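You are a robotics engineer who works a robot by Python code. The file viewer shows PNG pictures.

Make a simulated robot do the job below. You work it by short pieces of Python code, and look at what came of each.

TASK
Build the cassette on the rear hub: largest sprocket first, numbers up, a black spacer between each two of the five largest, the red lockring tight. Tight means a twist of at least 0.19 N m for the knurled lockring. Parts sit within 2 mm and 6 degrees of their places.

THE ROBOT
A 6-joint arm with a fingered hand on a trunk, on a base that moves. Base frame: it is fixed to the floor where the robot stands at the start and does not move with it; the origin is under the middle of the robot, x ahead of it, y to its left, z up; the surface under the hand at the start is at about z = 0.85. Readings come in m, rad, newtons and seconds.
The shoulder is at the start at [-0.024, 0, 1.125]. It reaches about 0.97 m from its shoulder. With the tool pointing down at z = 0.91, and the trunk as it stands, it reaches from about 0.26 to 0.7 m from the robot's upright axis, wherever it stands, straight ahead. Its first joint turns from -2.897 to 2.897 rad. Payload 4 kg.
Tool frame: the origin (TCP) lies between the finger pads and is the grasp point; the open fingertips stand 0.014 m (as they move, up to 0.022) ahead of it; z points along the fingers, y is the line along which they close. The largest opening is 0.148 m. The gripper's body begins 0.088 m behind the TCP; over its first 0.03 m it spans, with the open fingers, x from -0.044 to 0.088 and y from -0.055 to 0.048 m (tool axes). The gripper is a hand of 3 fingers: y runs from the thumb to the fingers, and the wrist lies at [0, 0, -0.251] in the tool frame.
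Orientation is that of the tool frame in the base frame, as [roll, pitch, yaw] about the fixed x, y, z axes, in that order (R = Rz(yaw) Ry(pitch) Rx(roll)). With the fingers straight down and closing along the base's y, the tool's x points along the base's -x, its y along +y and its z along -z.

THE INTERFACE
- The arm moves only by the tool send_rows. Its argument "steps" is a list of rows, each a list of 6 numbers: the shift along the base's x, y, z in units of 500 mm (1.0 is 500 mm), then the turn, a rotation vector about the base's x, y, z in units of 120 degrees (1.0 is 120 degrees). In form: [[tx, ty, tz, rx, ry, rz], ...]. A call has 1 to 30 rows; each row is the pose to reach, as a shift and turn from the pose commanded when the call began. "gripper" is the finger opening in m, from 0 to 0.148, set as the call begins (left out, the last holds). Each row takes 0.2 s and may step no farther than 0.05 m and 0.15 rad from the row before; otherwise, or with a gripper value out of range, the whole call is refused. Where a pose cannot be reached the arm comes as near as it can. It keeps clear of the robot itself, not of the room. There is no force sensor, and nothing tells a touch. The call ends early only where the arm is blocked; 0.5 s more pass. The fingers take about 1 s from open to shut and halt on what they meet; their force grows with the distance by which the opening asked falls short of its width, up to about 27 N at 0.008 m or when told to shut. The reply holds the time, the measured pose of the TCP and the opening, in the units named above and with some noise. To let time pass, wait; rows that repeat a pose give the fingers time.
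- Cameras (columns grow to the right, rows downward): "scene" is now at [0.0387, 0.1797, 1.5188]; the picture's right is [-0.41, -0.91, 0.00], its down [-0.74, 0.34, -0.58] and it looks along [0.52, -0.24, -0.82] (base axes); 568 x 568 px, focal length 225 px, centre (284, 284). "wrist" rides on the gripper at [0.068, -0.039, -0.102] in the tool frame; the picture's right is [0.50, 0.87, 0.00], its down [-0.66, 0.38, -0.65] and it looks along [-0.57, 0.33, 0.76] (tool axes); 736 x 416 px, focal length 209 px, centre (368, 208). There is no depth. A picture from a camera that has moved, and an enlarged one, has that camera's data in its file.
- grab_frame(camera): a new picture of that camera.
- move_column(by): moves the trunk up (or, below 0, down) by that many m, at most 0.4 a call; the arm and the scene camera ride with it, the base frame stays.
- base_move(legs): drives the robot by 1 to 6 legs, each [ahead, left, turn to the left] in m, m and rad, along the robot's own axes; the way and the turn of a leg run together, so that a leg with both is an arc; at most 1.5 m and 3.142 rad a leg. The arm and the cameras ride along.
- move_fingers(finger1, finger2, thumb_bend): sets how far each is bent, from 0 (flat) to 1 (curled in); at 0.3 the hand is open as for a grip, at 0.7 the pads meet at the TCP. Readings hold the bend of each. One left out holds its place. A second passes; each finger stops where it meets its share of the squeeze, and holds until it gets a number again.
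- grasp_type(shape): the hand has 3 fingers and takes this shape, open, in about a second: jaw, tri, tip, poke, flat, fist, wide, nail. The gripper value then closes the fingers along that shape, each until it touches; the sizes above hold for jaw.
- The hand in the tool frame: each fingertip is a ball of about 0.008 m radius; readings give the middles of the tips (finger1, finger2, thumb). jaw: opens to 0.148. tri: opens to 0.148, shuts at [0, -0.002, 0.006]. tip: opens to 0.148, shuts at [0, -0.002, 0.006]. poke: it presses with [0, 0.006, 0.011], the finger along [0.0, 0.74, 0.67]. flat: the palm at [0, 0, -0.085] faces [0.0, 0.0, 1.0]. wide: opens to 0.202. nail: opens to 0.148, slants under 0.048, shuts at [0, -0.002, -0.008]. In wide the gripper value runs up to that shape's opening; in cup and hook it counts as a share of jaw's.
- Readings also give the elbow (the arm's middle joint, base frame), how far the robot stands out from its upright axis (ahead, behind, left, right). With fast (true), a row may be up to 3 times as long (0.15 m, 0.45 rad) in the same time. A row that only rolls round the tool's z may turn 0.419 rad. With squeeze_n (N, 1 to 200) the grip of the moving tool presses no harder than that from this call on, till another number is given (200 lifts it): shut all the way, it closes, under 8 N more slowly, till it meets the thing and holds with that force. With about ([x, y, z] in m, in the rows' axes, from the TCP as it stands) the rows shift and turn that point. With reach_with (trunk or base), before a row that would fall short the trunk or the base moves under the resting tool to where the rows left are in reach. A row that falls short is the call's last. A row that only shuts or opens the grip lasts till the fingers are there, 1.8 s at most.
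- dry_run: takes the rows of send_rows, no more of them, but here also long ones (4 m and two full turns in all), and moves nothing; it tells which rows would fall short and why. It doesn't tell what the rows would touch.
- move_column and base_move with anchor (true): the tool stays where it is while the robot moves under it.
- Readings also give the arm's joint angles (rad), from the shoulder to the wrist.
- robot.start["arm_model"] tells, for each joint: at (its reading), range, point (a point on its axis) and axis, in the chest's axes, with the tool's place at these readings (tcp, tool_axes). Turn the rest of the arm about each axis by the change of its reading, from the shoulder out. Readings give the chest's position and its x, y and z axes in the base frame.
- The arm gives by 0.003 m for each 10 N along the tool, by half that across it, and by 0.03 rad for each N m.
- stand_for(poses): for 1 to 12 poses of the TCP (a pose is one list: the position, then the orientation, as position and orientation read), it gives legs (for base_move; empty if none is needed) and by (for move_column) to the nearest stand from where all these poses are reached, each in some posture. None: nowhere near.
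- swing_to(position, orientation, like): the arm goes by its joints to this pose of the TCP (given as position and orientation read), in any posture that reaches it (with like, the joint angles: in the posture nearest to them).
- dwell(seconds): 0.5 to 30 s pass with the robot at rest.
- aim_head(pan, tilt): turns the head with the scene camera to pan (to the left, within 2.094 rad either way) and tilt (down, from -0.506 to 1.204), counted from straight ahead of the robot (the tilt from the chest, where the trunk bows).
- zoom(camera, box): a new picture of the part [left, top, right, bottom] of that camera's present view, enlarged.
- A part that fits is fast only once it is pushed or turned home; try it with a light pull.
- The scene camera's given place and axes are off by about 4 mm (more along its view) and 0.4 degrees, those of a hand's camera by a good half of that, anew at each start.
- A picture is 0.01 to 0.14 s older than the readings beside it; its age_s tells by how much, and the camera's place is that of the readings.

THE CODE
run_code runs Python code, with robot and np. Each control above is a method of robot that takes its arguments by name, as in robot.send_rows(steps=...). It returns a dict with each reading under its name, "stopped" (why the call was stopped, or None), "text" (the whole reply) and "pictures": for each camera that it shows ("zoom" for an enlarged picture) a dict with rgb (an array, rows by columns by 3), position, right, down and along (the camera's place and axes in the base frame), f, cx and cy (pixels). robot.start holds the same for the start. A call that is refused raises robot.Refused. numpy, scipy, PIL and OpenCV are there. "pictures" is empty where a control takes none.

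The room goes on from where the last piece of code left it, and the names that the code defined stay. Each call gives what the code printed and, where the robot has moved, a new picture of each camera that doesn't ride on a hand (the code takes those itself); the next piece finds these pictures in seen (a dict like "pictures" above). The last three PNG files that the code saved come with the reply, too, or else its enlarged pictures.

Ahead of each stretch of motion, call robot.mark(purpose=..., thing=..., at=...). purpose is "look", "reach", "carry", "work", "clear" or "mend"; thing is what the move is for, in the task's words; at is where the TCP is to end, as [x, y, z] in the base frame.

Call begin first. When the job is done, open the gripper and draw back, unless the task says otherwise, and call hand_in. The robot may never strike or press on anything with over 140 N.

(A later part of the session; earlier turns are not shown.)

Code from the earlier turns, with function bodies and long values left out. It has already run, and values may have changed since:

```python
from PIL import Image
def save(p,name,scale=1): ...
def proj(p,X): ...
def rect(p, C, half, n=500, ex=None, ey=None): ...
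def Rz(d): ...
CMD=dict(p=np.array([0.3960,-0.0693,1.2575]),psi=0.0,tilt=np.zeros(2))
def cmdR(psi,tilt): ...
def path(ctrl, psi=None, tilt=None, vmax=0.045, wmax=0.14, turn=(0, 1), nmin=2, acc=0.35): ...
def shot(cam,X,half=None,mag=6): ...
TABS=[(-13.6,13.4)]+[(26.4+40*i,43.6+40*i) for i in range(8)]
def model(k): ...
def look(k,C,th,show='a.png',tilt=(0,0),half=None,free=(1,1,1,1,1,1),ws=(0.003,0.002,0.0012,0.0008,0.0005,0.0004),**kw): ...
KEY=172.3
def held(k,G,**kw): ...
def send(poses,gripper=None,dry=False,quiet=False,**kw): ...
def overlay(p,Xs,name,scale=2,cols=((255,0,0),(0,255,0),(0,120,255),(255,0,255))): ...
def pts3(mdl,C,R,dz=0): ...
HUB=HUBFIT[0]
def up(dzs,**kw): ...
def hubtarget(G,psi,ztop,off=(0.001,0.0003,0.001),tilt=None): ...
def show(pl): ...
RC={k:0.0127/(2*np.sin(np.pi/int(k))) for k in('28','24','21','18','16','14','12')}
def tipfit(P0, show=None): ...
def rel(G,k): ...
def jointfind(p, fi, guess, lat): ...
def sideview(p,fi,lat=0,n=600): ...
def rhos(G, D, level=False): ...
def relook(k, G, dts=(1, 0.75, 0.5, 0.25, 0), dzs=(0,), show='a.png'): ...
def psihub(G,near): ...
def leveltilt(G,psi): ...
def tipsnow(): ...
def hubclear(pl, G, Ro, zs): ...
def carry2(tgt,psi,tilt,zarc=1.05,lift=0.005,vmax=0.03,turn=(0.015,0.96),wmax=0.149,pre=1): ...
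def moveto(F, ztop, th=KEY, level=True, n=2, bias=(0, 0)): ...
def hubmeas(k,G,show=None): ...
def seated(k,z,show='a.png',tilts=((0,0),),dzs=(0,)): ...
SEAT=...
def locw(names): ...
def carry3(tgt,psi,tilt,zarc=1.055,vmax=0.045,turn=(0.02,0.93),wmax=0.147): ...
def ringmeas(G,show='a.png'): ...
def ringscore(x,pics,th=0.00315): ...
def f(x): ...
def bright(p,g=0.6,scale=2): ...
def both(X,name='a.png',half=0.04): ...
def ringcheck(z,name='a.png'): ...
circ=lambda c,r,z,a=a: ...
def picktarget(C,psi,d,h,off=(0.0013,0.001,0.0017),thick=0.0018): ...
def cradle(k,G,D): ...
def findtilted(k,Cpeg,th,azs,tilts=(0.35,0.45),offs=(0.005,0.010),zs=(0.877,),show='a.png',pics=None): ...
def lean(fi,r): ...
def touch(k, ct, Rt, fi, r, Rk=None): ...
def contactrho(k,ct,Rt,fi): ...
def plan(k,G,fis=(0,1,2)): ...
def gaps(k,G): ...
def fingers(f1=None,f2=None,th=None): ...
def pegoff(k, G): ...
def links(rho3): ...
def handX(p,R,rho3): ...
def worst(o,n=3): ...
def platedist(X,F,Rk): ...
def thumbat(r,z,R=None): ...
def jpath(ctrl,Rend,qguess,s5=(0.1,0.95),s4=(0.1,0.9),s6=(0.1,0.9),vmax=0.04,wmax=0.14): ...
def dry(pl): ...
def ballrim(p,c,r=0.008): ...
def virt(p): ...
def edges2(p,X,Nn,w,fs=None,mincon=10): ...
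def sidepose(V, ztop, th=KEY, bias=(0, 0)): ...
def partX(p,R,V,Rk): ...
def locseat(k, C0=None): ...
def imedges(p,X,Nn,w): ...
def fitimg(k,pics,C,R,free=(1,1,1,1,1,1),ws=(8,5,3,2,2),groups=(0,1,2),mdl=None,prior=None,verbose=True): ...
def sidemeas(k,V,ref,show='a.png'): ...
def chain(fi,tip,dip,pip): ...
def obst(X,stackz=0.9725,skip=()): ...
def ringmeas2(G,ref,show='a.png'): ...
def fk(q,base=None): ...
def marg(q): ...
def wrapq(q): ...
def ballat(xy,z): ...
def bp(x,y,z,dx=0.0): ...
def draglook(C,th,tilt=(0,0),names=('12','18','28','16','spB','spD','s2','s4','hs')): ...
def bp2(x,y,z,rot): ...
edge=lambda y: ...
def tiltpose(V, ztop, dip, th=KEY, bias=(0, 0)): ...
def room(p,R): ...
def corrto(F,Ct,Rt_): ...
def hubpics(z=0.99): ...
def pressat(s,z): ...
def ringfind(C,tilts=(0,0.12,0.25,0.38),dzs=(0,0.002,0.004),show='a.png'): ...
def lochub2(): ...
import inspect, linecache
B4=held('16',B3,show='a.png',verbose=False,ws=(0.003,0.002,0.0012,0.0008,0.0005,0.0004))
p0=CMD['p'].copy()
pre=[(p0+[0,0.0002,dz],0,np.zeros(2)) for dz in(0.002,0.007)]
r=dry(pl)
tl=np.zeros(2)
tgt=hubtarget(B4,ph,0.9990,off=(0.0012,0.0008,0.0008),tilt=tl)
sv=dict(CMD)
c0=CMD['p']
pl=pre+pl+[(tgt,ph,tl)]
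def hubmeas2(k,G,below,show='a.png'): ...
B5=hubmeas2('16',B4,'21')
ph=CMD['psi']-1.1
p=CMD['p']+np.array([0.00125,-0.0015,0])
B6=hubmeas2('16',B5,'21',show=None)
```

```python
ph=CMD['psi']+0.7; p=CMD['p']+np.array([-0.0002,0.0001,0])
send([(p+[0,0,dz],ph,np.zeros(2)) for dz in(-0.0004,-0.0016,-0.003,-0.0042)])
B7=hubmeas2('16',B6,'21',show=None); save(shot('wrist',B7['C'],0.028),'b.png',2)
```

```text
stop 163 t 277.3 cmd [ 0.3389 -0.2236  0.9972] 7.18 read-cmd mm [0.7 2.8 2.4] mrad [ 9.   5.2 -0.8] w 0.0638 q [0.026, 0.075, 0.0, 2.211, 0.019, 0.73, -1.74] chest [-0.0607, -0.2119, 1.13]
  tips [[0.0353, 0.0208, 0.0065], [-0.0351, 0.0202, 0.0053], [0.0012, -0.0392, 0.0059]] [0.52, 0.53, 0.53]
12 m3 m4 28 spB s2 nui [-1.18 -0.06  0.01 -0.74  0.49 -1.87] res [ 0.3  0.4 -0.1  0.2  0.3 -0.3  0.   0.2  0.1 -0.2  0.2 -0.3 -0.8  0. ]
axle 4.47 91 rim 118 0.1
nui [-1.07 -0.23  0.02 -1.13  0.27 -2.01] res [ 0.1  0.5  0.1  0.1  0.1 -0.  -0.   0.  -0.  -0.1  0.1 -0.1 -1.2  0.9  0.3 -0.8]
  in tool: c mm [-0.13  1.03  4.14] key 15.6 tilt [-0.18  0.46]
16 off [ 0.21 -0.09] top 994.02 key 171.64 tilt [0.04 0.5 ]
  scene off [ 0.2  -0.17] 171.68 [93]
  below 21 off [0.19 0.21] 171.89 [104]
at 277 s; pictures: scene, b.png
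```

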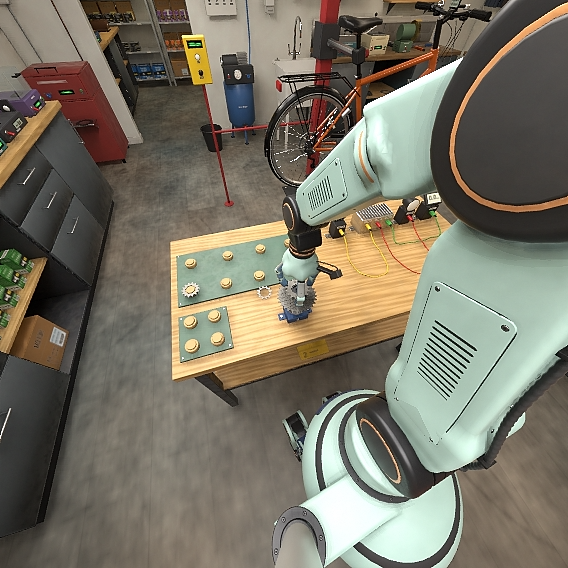

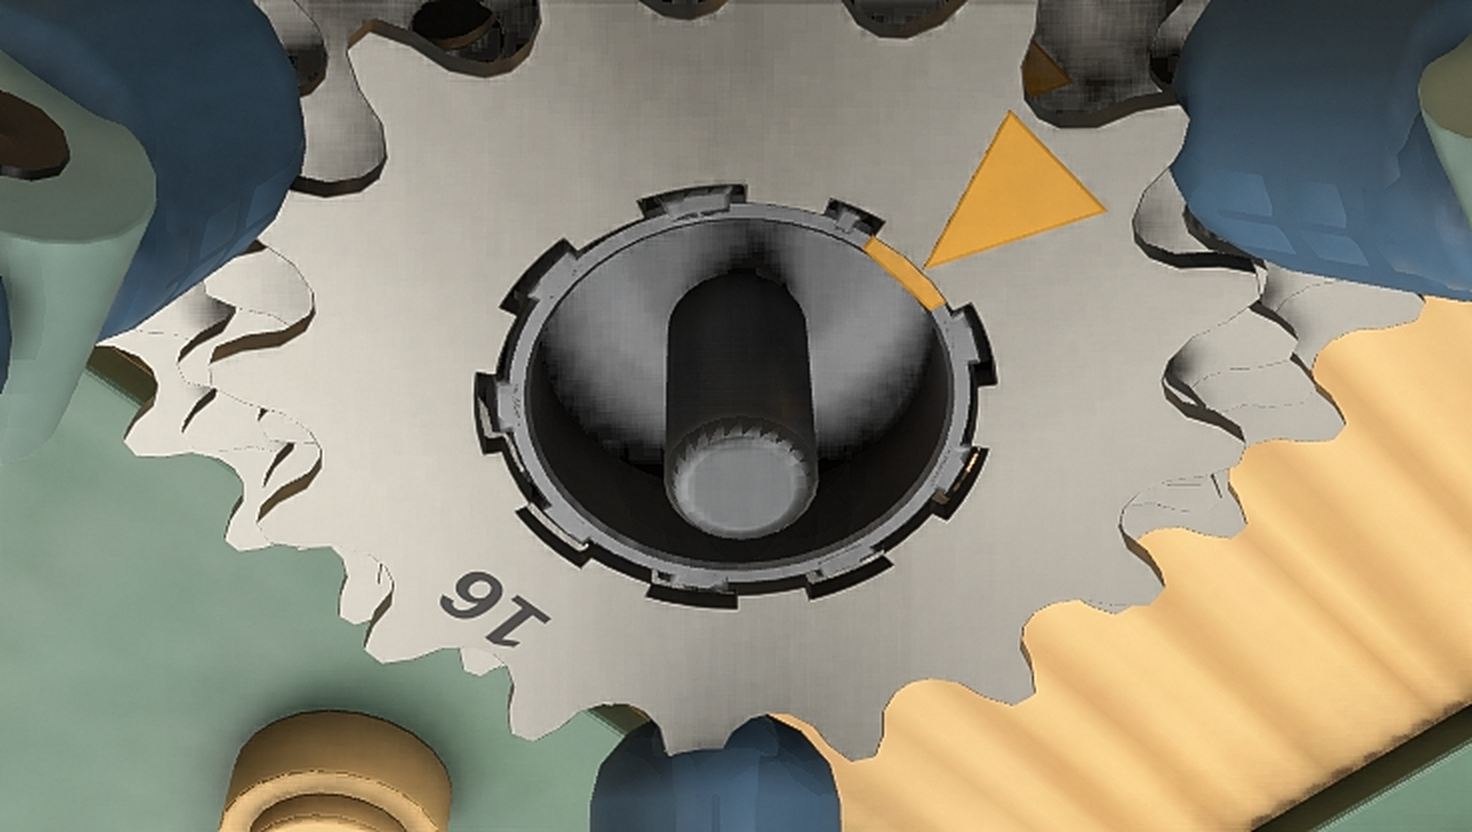

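```python
pz=shot('wrist',np.r_[HUB,0.9932],0.019); 
im=rect(pz,np.r_[HUB,0.9930],0.021,1100); Image.fromarray(im).save('a.png')
ps=shot('scene',np.r_[HUB,0.993],0.02); u,v=proj(ps,np.r_[HUB,0.993])[0]
Image.fromarray(rect(ps,np.r_[HUB,0.993],0.03,800)).save('b.png')
print(TABS)
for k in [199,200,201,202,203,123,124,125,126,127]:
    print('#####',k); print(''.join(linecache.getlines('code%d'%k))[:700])
```

```text
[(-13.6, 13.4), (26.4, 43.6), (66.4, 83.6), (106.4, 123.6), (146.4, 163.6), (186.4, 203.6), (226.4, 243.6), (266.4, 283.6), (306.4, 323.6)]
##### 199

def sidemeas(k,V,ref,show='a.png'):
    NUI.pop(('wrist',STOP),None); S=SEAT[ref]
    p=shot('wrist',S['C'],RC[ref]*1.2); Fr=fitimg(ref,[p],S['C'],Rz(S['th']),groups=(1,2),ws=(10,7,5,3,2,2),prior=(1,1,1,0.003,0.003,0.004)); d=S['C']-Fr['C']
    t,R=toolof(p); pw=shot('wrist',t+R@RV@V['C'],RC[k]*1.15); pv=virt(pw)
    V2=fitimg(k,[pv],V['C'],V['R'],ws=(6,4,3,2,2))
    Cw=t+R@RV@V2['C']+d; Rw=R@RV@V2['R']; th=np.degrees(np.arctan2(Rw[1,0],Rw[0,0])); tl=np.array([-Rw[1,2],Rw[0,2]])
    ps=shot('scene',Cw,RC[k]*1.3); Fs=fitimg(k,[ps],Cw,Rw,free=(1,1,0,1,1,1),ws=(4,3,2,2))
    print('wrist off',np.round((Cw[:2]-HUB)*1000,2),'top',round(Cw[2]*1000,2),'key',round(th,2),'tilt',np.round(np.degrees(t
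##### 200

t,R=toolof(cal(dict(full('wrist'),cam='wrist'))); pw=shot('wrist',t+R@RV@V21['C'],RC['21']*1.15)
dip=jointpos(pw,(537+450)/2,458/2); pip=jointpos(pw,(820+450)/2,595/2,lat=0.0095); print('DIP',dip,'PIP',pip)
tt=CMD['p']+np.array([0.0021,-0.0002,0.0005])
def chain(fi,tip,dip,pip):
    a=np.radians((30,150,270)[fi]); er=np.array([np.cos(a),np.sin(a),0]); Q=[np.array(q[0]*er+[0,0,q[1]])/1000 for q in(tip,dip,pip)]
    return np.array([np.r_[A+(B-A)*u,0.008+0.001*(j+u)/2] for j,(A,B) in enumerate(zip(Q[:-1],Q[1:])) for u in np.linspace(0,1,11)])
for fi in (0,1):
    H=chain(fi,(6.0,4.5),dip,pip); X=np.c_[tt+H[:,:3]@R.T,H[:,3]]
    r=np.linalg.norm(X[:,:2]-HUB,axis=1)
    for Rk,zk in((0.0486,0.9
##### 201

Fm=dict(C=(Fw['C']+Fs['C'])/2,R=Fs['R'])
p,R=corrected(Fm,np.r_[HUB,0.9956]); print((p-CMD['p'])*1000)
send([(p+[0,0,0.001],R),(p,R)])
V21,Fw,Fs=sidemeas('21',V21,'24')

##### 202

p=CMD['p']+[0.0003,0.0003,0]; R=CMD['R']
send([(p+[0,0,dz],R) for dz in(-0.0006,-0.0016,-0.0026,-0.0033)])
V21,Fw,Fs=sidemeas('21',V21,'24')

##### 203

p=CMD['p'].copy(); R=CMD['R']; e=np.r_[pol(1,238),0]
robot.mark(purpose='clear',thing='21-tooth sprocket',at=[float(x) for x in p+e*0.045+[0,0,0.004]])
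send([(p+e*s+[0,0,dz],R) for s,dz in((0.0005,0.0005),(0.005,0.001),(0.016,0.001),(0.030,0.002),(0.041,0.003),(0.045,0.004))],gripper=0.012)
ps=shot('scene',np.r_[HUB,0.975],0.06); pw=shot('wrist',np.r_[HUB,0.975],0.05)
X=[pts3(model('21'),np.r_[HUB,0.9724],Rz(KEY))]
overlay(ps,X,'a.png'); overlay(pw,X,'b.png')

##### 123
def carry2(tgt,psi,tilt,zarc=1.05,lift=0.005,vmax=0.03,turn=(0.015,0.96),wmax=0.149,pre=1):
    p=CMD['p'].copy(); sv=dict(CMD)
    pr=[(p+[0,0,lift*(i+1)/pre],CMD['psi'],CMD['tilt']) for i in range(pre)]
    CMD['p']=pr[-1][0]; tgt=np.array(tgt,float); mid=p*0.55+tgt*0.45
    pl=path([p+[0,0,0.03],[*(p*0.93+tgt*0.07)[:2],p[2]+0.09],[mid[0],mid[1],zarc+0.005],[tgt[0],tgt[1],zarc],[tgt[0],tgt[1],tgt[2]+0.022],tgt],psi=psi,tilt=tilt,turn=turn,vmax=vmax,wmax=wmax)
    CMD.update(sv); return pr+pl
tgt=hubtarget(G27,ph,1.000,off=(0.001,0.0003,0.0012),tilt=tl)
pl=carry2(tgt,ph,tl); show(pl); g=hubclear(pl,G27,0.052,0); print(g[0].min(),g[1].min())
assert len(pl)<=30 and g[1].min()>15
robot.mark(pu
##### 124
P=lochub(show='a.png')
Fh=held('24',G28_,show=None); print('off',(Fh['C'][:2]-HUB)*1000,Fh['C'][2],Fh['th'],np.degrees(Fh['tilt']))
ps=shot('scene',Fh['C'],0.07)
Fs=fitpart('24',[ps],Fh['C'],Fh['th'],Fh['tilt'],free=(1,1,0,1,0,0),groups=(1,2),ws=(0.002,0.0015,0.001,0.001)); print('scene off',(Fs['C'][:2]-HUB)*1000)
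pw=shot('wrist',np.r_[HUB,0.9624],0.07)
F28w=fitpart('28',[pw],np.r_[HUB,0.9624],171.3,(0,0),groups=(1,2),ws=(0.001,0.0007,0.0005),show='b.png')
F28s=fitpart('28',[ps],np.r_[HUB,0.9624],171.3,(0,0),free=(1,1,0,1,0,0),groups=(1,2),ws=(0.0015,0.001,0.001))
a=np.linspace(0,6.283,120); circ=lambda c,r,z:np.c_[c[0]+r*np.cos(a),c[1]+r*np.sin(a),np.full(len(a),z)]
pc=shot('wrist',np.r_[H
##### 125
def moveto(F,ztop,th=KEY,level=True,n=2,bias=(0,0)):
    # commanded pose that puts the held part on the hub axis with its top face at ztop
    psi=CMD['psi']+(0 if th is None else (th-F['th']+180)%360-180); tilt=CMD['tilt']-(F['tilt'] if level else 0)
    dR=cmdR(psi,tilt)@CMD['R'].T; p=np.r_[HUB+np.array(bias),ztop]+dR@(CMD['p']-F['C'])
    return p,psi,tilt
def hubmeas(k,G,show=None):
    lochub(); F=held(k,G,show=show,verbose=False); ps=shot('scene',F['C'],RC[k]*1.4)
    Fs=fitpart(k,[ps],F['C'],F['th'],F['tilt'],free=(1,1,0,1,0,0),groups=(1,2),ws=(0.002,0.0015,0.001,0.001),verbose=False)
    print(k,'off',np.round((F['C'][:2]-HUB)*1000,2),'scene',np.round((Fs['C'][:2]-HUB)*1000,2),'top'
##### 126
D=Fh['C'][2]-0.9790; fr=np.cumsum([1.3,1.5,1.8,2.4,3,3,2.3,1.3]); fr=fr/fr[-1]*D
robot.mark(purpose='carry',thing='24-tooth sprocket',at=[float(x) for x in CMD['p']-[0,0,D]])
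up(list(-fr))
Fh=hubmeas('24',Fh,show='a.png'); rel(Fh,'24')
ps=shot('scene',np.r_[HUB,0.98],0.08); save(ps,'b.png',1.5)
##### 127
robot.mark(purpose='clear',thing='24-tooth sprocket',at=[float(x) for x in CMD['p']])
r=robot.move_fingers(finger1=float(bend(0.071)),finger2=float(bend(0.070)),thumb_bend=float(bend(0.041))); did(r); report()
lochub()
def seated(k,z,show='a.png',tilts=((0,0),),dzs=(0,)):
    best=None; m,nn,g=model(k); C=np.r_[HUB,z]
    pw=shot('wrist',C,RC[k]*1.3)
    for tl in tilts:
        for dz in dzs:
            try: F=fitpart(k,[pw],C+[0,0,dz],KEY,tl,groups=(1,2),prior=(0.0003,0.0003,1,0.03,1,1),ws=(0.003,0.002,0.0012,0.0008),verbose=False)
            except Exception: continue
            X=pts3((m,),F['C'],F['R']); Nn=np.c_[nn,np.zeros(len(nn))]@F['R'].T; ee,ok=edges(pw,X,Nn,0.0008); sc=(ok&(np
at 277 s; pictures: a.png, b.png
```

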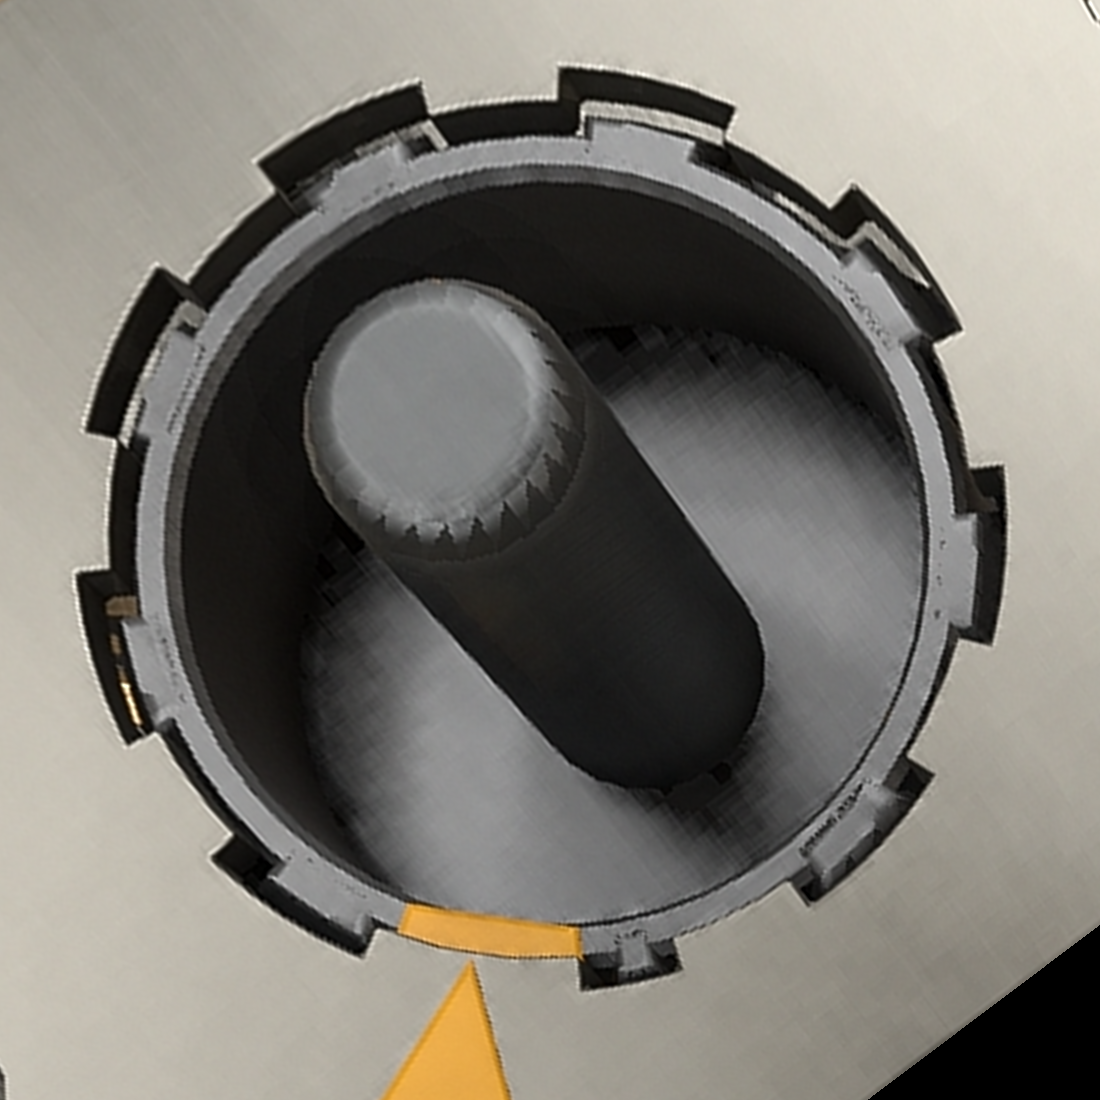

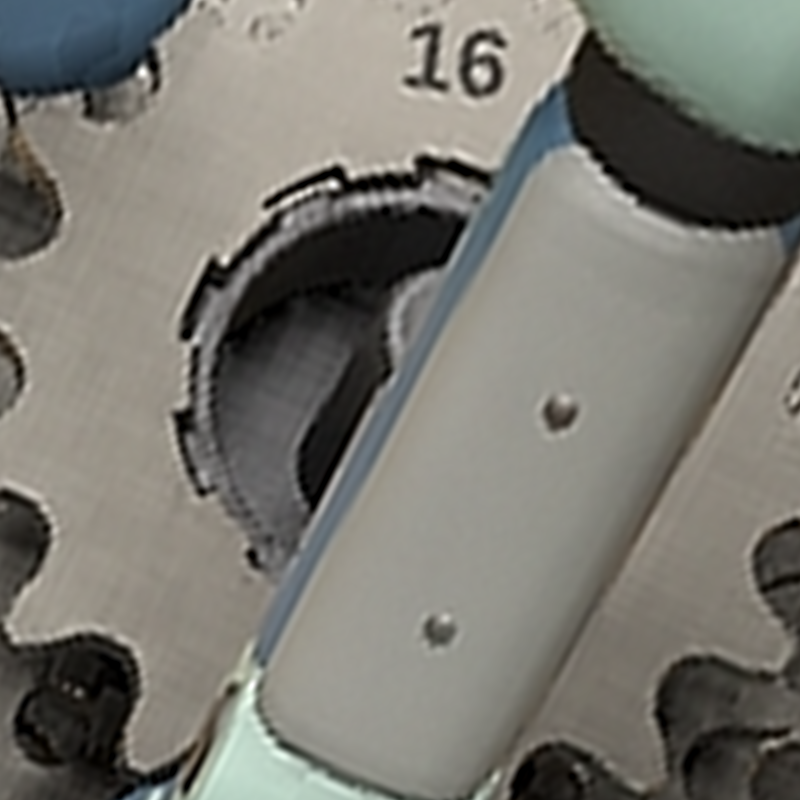

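```python
p=CMD['p']+np.array([-0.0001,0.0001,0])
send([(p+[0,0,dz],ph,np.zeros(2)) for dz in(-0.001,-0.0022,-0.0034)])
B8=hubmeas2('16',B7,'21',show=None); save(shot('wrist',B8['C'],0.028),'b.png',2)
```

```text
stop 164 t 278.2 cmd [ 0.3388 -0.2235  0.9938] 7.18 read-cmd mm [1.  1.8 1.1] mrad [ 9.   5.2 -0.8] w 0.064 q [0.026, 0.084, 0.0, 2.217, 0.019, 0.716, -1.74] chest [-0.0606, -0.212, 1.13]
  tips [[0.0353, 0.0208, 0.0065], [-0.0354, 0.0198, 0.006], [0.0012, -0.0392, 0.0059]] [0.52, 0.53, 0.53]
12 m4 28 spB s2 nui [ 0.18  0.47  1.8  -0.16  1.53  0.7 ] res [ 0.2  0.4  0.8  0.  -0.1  0.1 -0.6 -0.3 -0.2 -0.5 -0.1  0.3]
axle 4.54 92 rim 117 0.12
nui [ 0.37  0.3   1.79 -0.59  1.07  0.51] res [ 0.1  0.4  0.7  0.3 -0.1 -0.2 -0.7 -0.2 -0.3 -0.4 -1.   1.1  0.7 -0.7]
  in tool: c mm [0.03 0.96 4.43] key 14.5 tilt [0.55 0.06]
16 off [-0.07 -0.17] top 989.65 key 172.73 tilt [ 0.53 -0.18]
  scene off [-0.08 -0.04] 172.76 [96]
  below 21 off [0.25 0.08] 171.73 [97]
at 278 s; pictures: scene, b.png
```

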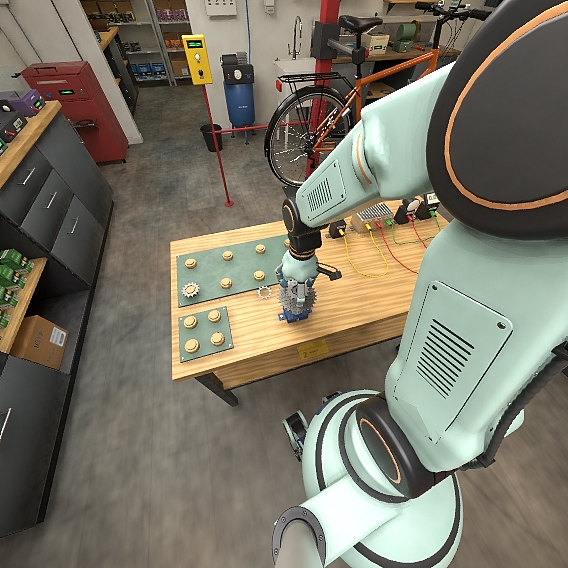

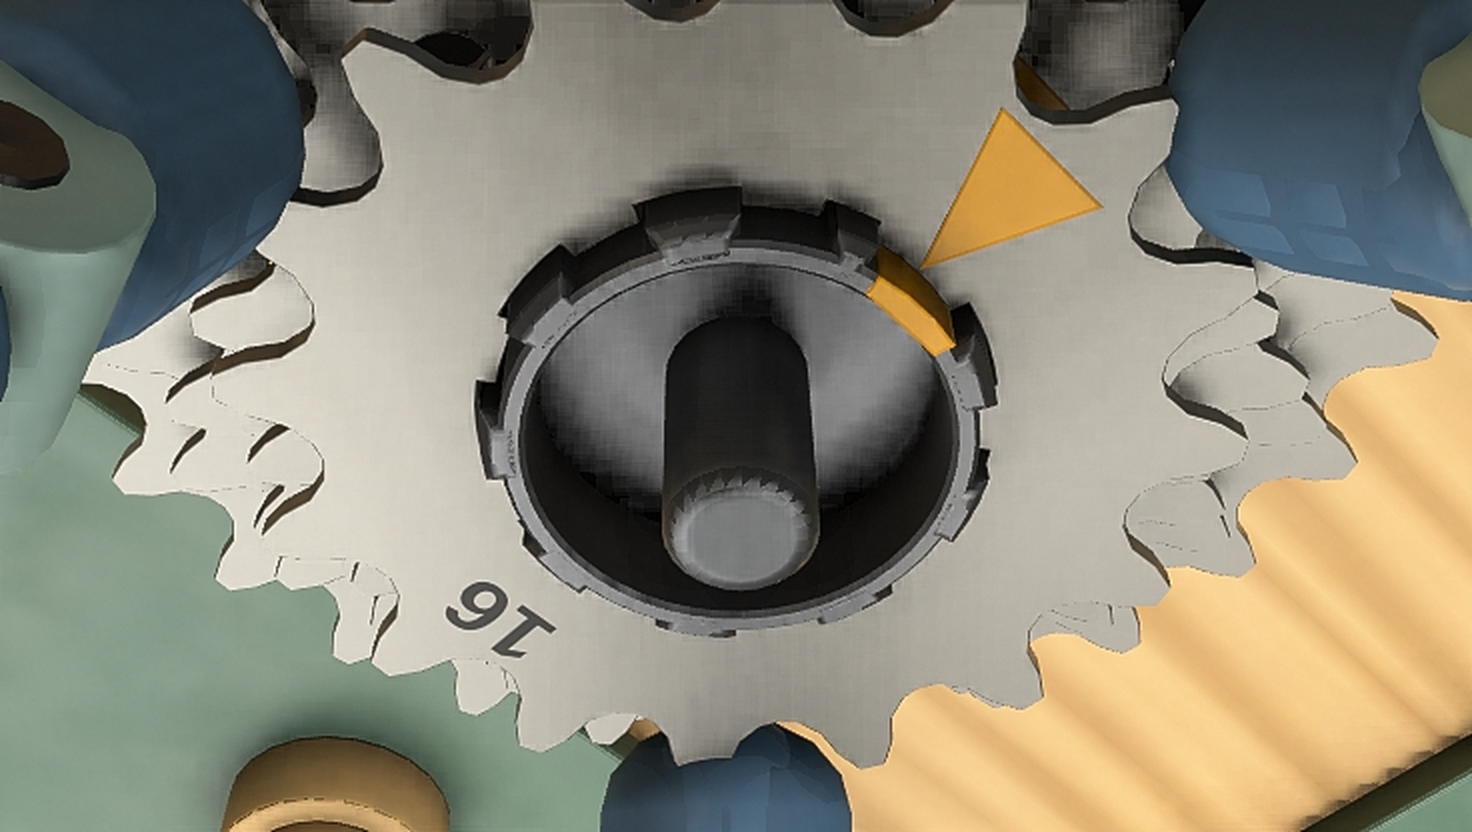

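```python
p=CMD['p'].copy()
send([(p+[0.0001,0,dz],ph,np.zeros(2)) for dz in(-0.0012,-0.0022)],quiet=True)
robot.mark(purpose='clear',thing='16-tooth sprocket',at=[float(x) for x in CMD['p']+[0,0,0.02]])
up([0,0.001,0.008,0.02],gripper=0.080)
lochub2()
pw=shot('wrist',np.r_[HUB,0.9831],0.045)
Fw=fitimg('16',[pw],np.r_[HUB,0.9835],Rz(KEY),groups=(0,1),ws=(14,10,7,5,3,2)); Fr=fitimg('18',[pw],np.r_[Fw['C'][:2],0.978],Rz(KEY),groups=(1,),ws=(6,4,3,2))
print('step',(Fw['C'][2]-Fr['C'][2])*1000); overlay(pw,[pts3(model('16'),Fw['C'],Fw['R'])],'a.png')
```

```text
stop 166 t 280.6 cmd [ 0.3389 -0.2235  1.0116] 7.18 read-cmd mm [0.3 1.3 0.8] mrad [ 7.3  2.9 -0.7] w 0.0802 q [0.026, 0.049, 0.0, 2.199, 0.017, 0.766, -1.738] chest [-0.0608, -0.2119, 1.13]
  tips [[0.0424, 0.0244, 0.006], [-0.0425, 0.0243, 0.0056], [-0.0001, -0.0476, 0.0066]] [0.48, 0.48, 0.48]
12 16 m3 m4 28 spB spA s2 nui [-0.64  0.45 -0.37 -1.81  0.07  0.43] res [ 0.2  0.4  0.2  0.3 -0.1 -0.   0.1 -0.5 -0.3  0.   0.2  0.1 -0.   0.   0.2 -0.4 -0.5  0.2]
axle 4.46 90 rim 119 0.1
nui [-0.6   0.37 -0.37 -2.01 -0.01  0.38] res [ 0.2  0.5  0.2  0.3  0.  -0.   0.  -0.3 -0.3 -0.   0.1  0.2 -0.1  0.1  0.2 -0.4 -0.6  0.7  0.1 -0.4]
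16 C [ 339.39 -220.57  983.01] th 172.16 tilt [-0.07 -0.07] in [198] of [249] mad [0.23] sd [0.02 0.02 0.06 1.17 1.22 0.48]
18 C [ 339.12 -220.79  977.76] th 172.03 tilt [ 0.14 -0.  ] in [107] of [127] mad [0.2] sd [0.03 0.02 0.06 1.25 1.43 0.47]
step 5.257107289422858
at 281 s; pictures: scene, a.png
```

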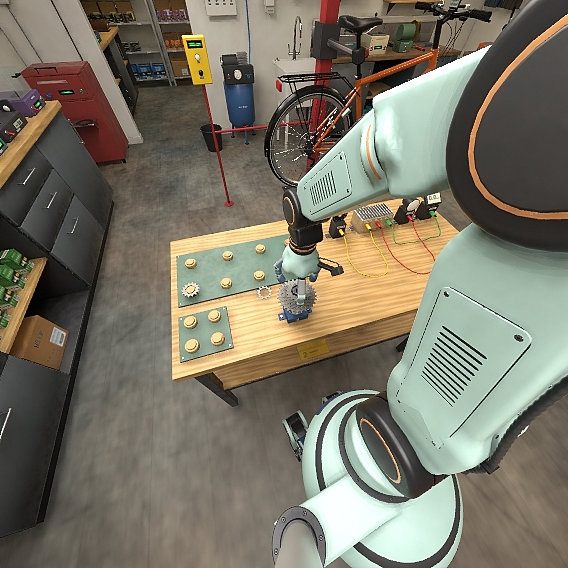

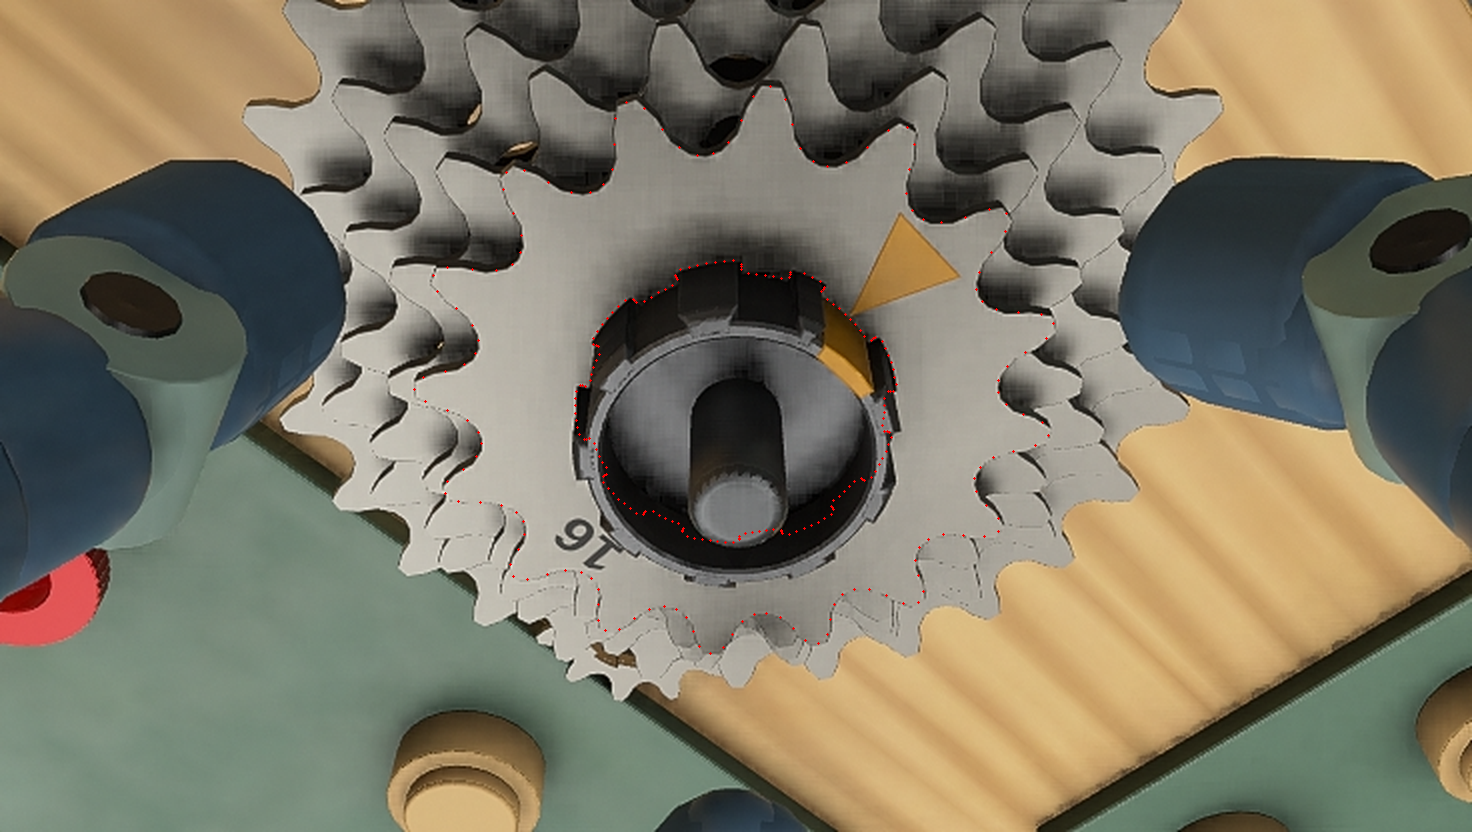

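```python
SEAT['16']=dict(C=np.array([0.33939,-0.2206,0.9831]),th=172.2,tilt=np.zeros(2))
C14=np.array([0.5570,0.0719,0.8779]); ps=shot('scene',C14,0.04)
Fs=fitimg('14',[ps],C14,Rz(-148),free=(1,1,0,0,0,1),groups=(1,),ws=(4,3,2)); save(ps,'b.png',1.5)
PSI=35.0; tgt=C14+np.array([-0.0010,-0.0010,0.0047-0.0004])-cmdR(PSI,(0,0))@np.array([0.0,0.0008,0]); c0=CMD['p']
pl=path([c0+[0,0,0.022],c0+[0.015,0.02,0.035],[0.46,-0.06,1.03],[tgt[0],tgt[1],0.97],tgt+[0,0,0.035],tgt+[0,0,0.004]],psi=PSI,turn=(0.08,0.85),vmax=0.045)
pl=pl+[(tgt,PSI,np.zeros(2))]; show(pl); print(hubclear(pl,dict(ct=np.zeros(3)),0,0)[0]); r=dry(pl); print(r); assert r.startswith('every')
assert hubclear(pl,dict(ct=np.zeros(3)),0,0)[0].min()>12
robot.mark(purpose='reach',thing='14-tooth sprocket',at=[float(x) for x in tgt])
send(pl,gripper=0.070,squeeze_n=5)
locw(['21','18','28','m1','m2','s1','spA','spB'])
D1=look('14',C14,-148.0); rel(D1,'14'); o=pegoff('14',D1)
```

```text
14 C [557.04  71.98 877.9 ] th -147.97 tilt [-0.  0.] in [124] of [125] mad [0.13] sd [0.03 0.03 0.   0.   0.   1.07]
14 0.341 -0.221 1.027 7 r0.002 | 0.357 -0.199 1.040 7 r0.028 | 0.382 -0.166 1.040 10 r0.069 | 0.406 -0.133 1.037 13 r0.110 | 0.430 -0.100 1.032 17 r0.151 | 0.455 -0.067 1.024 21 r0.192 | 0.478 -0.035 1.014 25 r0.232 | 0.502 -0.004 1.002 28 r0.271 | 0.524 0.026 0.985 32 r0.308 | 0.544 0.053 0.961 34 r0.342 | 0.555 0.068 0.925 35 r0.361 | 0.556 0.070 0.899 35 r0.363 | 0.556 0.070 0.886 35 r0.363 | 0.556 0.070 0.882 35 r0.363
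[ 27.  27.  38.  68. 106. 146. 184. 219. 254. 286. 304. 306. 306. 306.]
every row is in reach
stop 167 t 283.9 cmd [0.5565 0.0702 0.8822] 35.0 read-cmd mm [-0.4  2.3  0.9] mrad [0.6 5.3 0.7] w 0.0703 q [-0.459, 0.911, 0.0, 1.103, -0.065, 1.014, -1.695] chest [-0.0607, -0.212, 1.13]
  tips [[0.0371, 0.0209, 0.006], [-0.0366, 0.0213, 0.0059], [-0.0001, -0.0434, 0.0054]] [0.51, 0.51, 0.51]
m2 2.9 spA 13.98 nui [-0.75 -0.32  1.14 -0.04 -3.22 -1.24] res [ 0.2 -0.  -0.5 -0.1]
14 C [556.85  71.72 878.15] th -148.16 tilt deg [-0.01 -0.19] sd [0.01 0.02 0.02 0.26 0.46 0.47]
    [(0, 144, 161, 0.05, 0.054), (1, 116, 126, 0.037, 0.047)]
    [(0, 127, 161, 0.019, 0.044), (1, 98, 126, 0.013, 0.023)]
  in tool: c mm [-0.58  0.18  4.36] key 2.98 tilt [0.25 0.11]
tips: radial [43.  41.8 43.6] below bottom face [-0.4 -0.1 -0.7] gap [6.5 5.2 7. ] angle [ -26. -147.   92.]
part-peg world [-0.21 -0.25 -0.45] tool [ 0.32 -0.08] 94 13.77
at 284 s; pictures: scene, b.png, a.png
```

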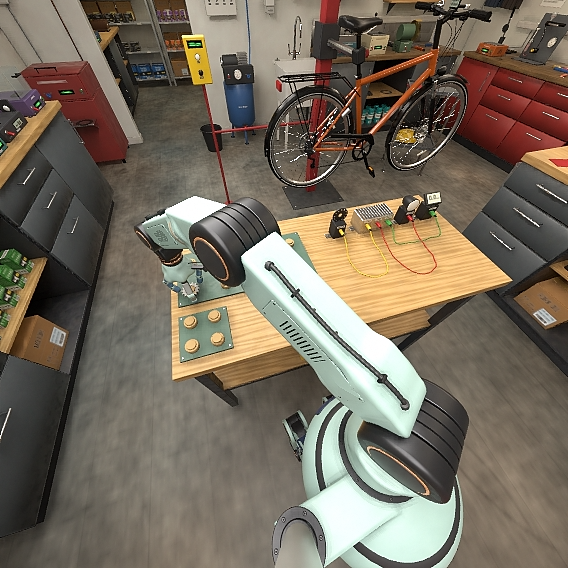

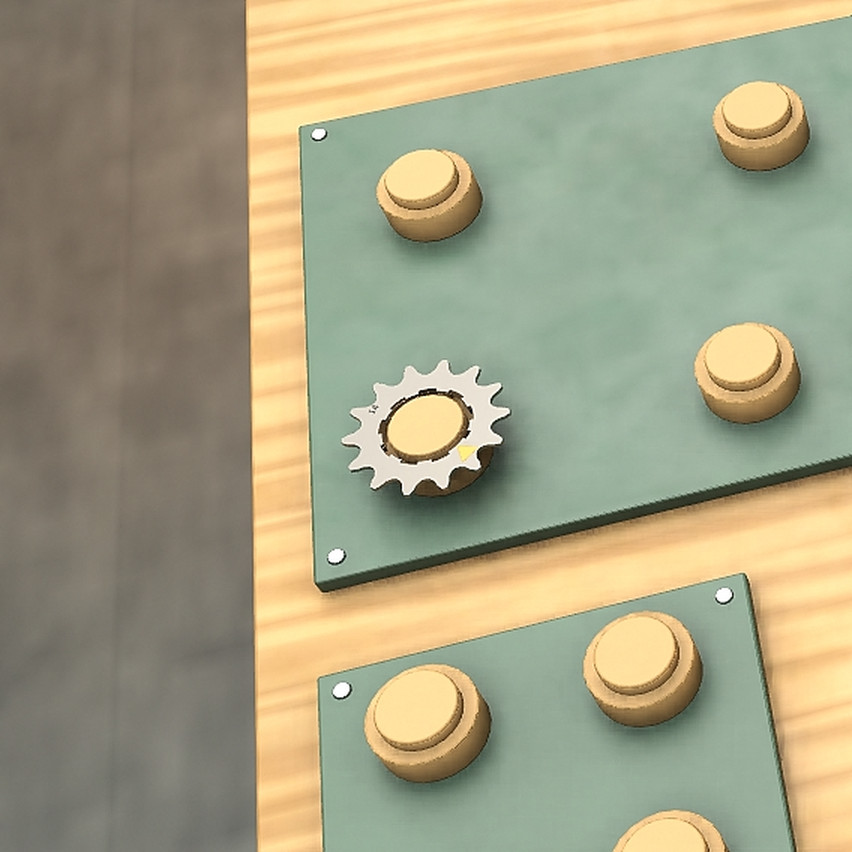

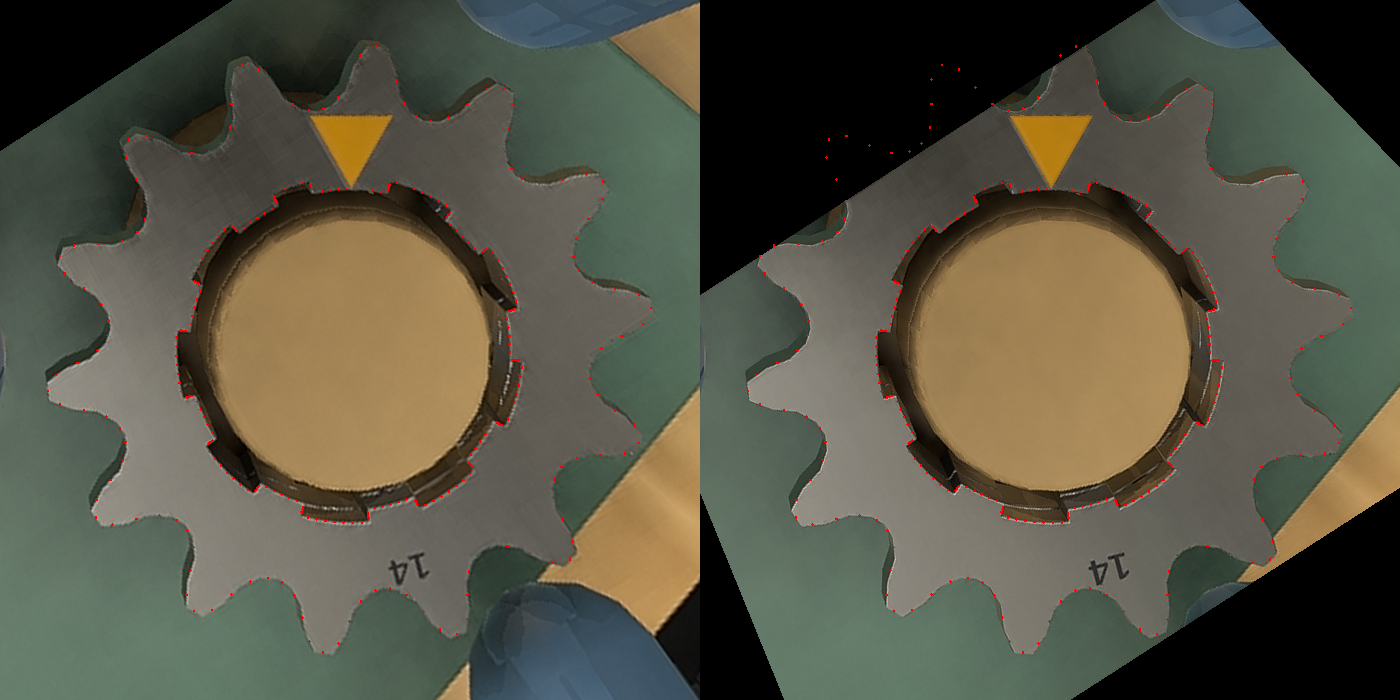

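```python
p=CMD['p']+CMD['R']@np.array([-0.00045,-0.0005,-0.0003])
send([(p,CMD['psi'],CMD['tilt'])]*4,gripper=0.0535,squeeze_n=5)
D2=held('14',D1,show=None,verbose=False,ws=(0.003,0.002,0.0012,0.0008,0.0005,0.0004)); rel(D2,'14'); o=pegoff('14',D2); print(np.hypot(*tipsnow()[:,:2].T))
if abs(D2['ct'][2]-0.0046)<0.0006 and np.abs(D2['Rt'][:2,2]).max()<0.025:
    robot.mark(purpose='carry',thing='14-tooth sprocket onto the hub',at=[float(HUB[0]),float(HUB[1]),0.998])
    p=CMD['p']-np.r_[o[:2],0]*0.5
    send([(p+[0,0,dz],CMD['psi'],np.zeros(2)) for dz in(0.0012,0.003)])
    D3=held('14',D2,show='a.png',verbose=False,ws=(0.003,0.002,0.0012,0.0008,0.0005,0.0004)); print(D3['C']); o=pegoff('14',D3)
```

```text
stop 168 t 285.2 cmd [0.5571 0.0701 0.8825] 35.0 read-cmd mm [0.2 0.4 0.5] mrad [0.6 5.3 0.7] w 0.0578 q [-0.457, 0.911, 0.0, 1.1, -0.065, 1.016, -1.696] chest [-0.0606, -0.212, 1.13]
  tips [[0.033, 0.0186, 0.0068], [-0.0303, 0.0182, 0.0062], [0.0009, -0.0351, 0.0057]] [0.55, 0.55, 0.54]
  in tool: c mm [-0.17  0.99  4.84] key 2.44 tilt [0.32 0.45]
tips: radial [37.6 34.7 36.1] below bottom face [-0.2 -0.4 -0.7] gap [ 1.  -1.8 -0.4] angle [ -26. -148.   91.]
part-peg world [-0.07 -0.46 -0.11] tool [ 0.32 -0.34] 84 13.79
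[0.0379 0.0353 0.0351]
stop 169 t 286.0 cmd [0.5571 0.0703 0.8855] 35.0 read-cmd mm [-0.   2.6  0.8] mrad [1.2 4.5 0.7] w 0.0578 q [-0.459, 0.906, 0.0, 1.101, -0.065, 1.019, -1.695] chest [-0.0606, -0.212, 1.13]
  tips [[0.033, 0.0186, 0.0068], [-0.0303, 0.0182, 0.0062], [0.0009, -0.0351, 0.0057]] [0.55, 0.55, 0.54]
  in tool: c mm [-0.13  0.95  4.8 ] key 2.43 tilt [0.31 0.38]
[0.5567 0.0735 0.8813]
part-peg world [-0.44  0.19  2.72] tool [0.25 0.41] 118 13.73
at 286 s; pictures: scene, a.png
```

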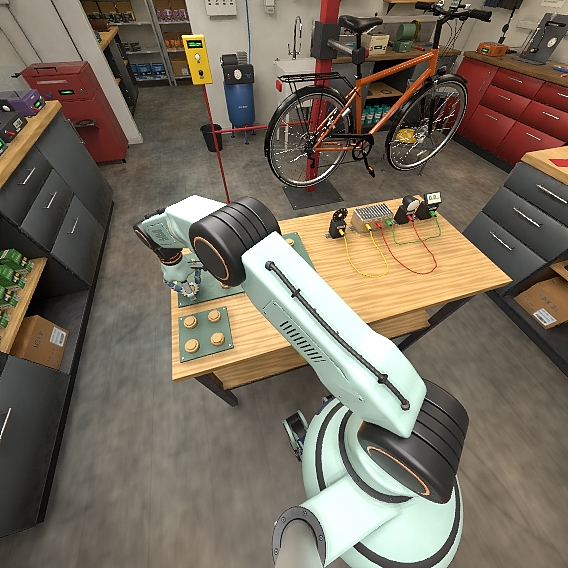

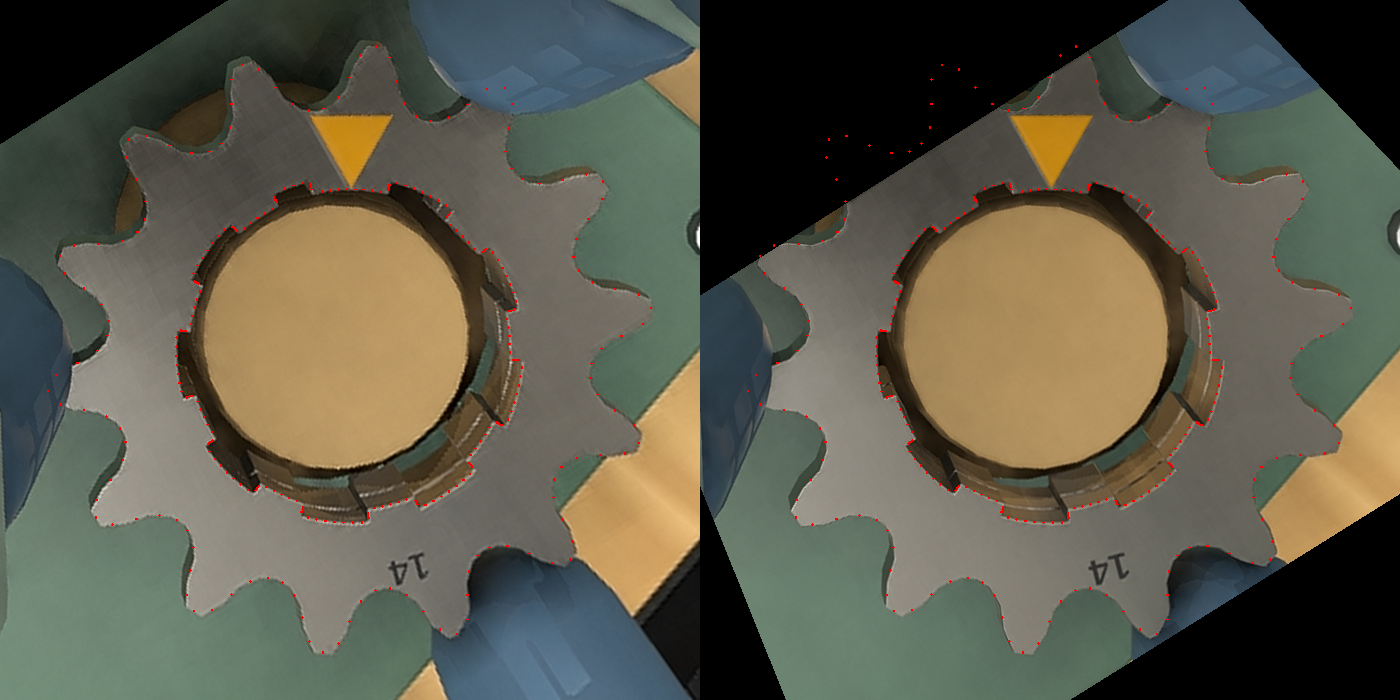

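```python
ph=psihub(D3,0); tl=np.zeros(2); print(ph)
tgt=hubtarget(D3,ph,1.0018,off=(0.0005,0.0012,0.0002),tilt=tl)
sv=dict(CMD); p0=CMD['p'].copy(); pre=[(p0+[0.0002,-0.0001,dz],CMD['psi'],np.zeros(2)) for dz in(0.002,0.007)]; CMD['p']=pre[-1][0]; c0=CMD['p']
pl=path([c0+[0,0,0.03],c0*0.85+tgt*0.15+[0,0,0.06],np.r_[(c0*0.35+tgt*0.65)[:2],1.04],np.r_[(c0*0.02+tgt*0.98)[:2],1.045],tgt+[0,0,0.024],tgt+[0,0,0.004]],psi=ph,tilt=tl,turn=(0.08,0.85),vmax=0.033,acc=0.2); CMD.update(sv)
pl=pre+pl+[(tgt,ph,tl)]; g=hubclear(pl,D3,0.031,0); print(len(pl),g[0].min(),g[1]); r=dry(pl); print(r); assert r.startswith('every') and g[1].min()>15 and g[0].min()>6
send(pl)
D4=hubmeas2('14',D3,'18',show=None); save(shot('wrist',D4['C'],0.028),'b.png',2)
```

```text
-5.271390974618541
21 8.0 [ 316.  316.  315.  311.  300.  280.  253.  225.  197.  168.  139.  109.   81.   54.   34.   30.   26. 1000. 1000. 1000. 1000.]
every row is in reach
stop 170 t 290.5 cmd [ 0.3387 -0.2228  1.0064] -5.27 read-cmd mm [1.3 1.6 2.3] mrad [ 1.8  1.8 -1.6] w 0.0578 q [0.023, 0.056, 0.0, 2.208, 0.007, 0.747, -1.51] chest [-0.0605, -0.212, 1.13]
  tips [[0.0323, 0.0169, 0.0054], [-0.0313, 0.0183, 0.0048], [-0.0006, -0.0361, 0.0048]] [0.55, 0.55, 0.54]
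16 m4 18 s2 nui [ 0.04  0.38 -0.12  0.31  2.27  0.56] res [ 0.2  0.3  0.1 -0.5 -0.1  0.1  0.2 -0.3 -0.2  0.4]
axle 4.57 83 rim 78 0.1
nui [ 0.04  0.63 -0.09  0.86  2.27  0.7 ] res [ 0.2  0.4  0.  -0.8  0.   0.1  0.3 -0.5 -0.3 -0.9  0.1  2. ]
  in tool: c mm [-0.17  0.55  4.75] key 2.15 tilt [0.23 0.13]
14 off [ 0.46 -0.76] top 1002.05 key 172.54 tilt [-0.05 -0.11]
  scene off [ 0.15 -0.85] 172.6 [82]
  below 18 off [0.28 0.04] 171.91 [68]
at 291 s; pictures: scene, b.png
```

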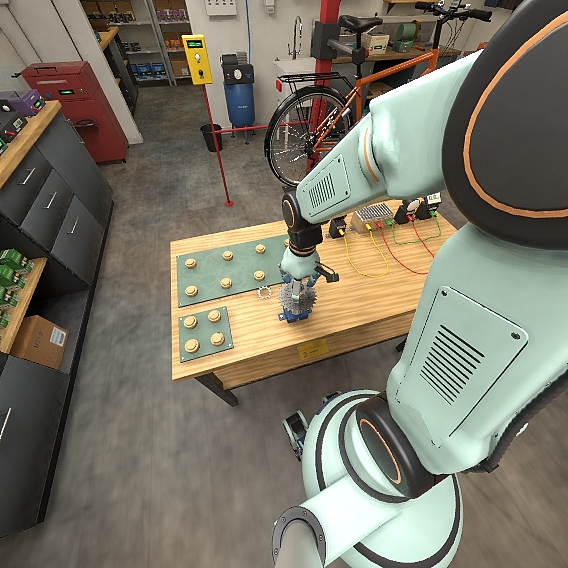

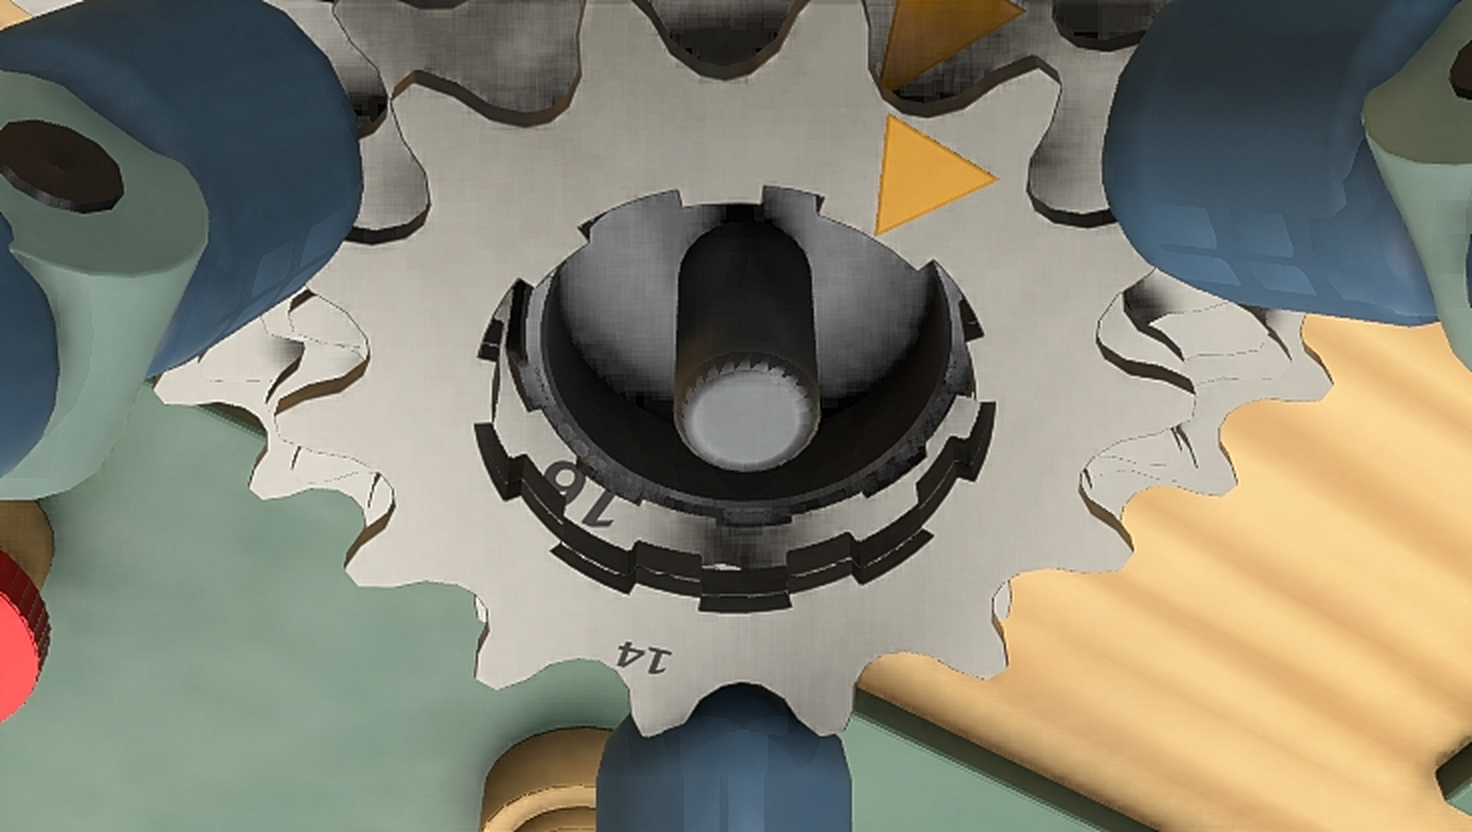

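```python
ph=CMD['psi']-0.2; p=CMD['p']+np.array([-0.00015,0.00065,0])
send([(p+[0,0,dz],ph,np.zeros(2)) for dz in(-0.0008,-0.0020,-0.0028)])
D5=hubmeas2('14',D4,'18',show=None); save(shot('wrist',D5['C'],0.028),'b.png',2)
```

```text
stop 171 t 291.4 cmd [ 0.3386 -0.2221  1.0036] -5.47 read-cmd mm [1.2 1.3 1.2] mrad [1.8 1.8 1.9] w 0.0578 q [0.017, 0.061, 0.0, 2.211, 0.007, 0.738, -1.504] chest [-0.0606, -0.212, 1.13]
  tips [[0.0323, 0.0169, 0.0054], [-0.0313, 0.0183, 0.0048], [-0.0006, -0.0361, 0.0048]] [0.55, 0.55, 0.54]
m4 18 s2 nui [-0.87  0.19  0.64  1.65 -0.43  0.13] res [ 0.4 -0.1  0.1  0.  -0.3 -0.4 -0.4  0.3]
axle 4.5 89 rim 66 0.21
nui [-1.02  0.07  0.64  1.36 -0.1   0.05] res [ 0.4 -0.1  0.2  0.  -0.3 -0.3 -0.2  0.6 -0.2 -0.2]
  in tool: c mm [-0.23  0.57  4.83] key 2.15 tilt [0.3  0.08]
14 off [0.23 0.37] top 998.58 key 172.54 tilt [ 0.02 -0.19]
  scene off [0.12 0.46] 172.68 [84]
  below 18 off [ 0.06 -0.19] 171.87 [75]
at 291 s; pictures: scene, b.png
```

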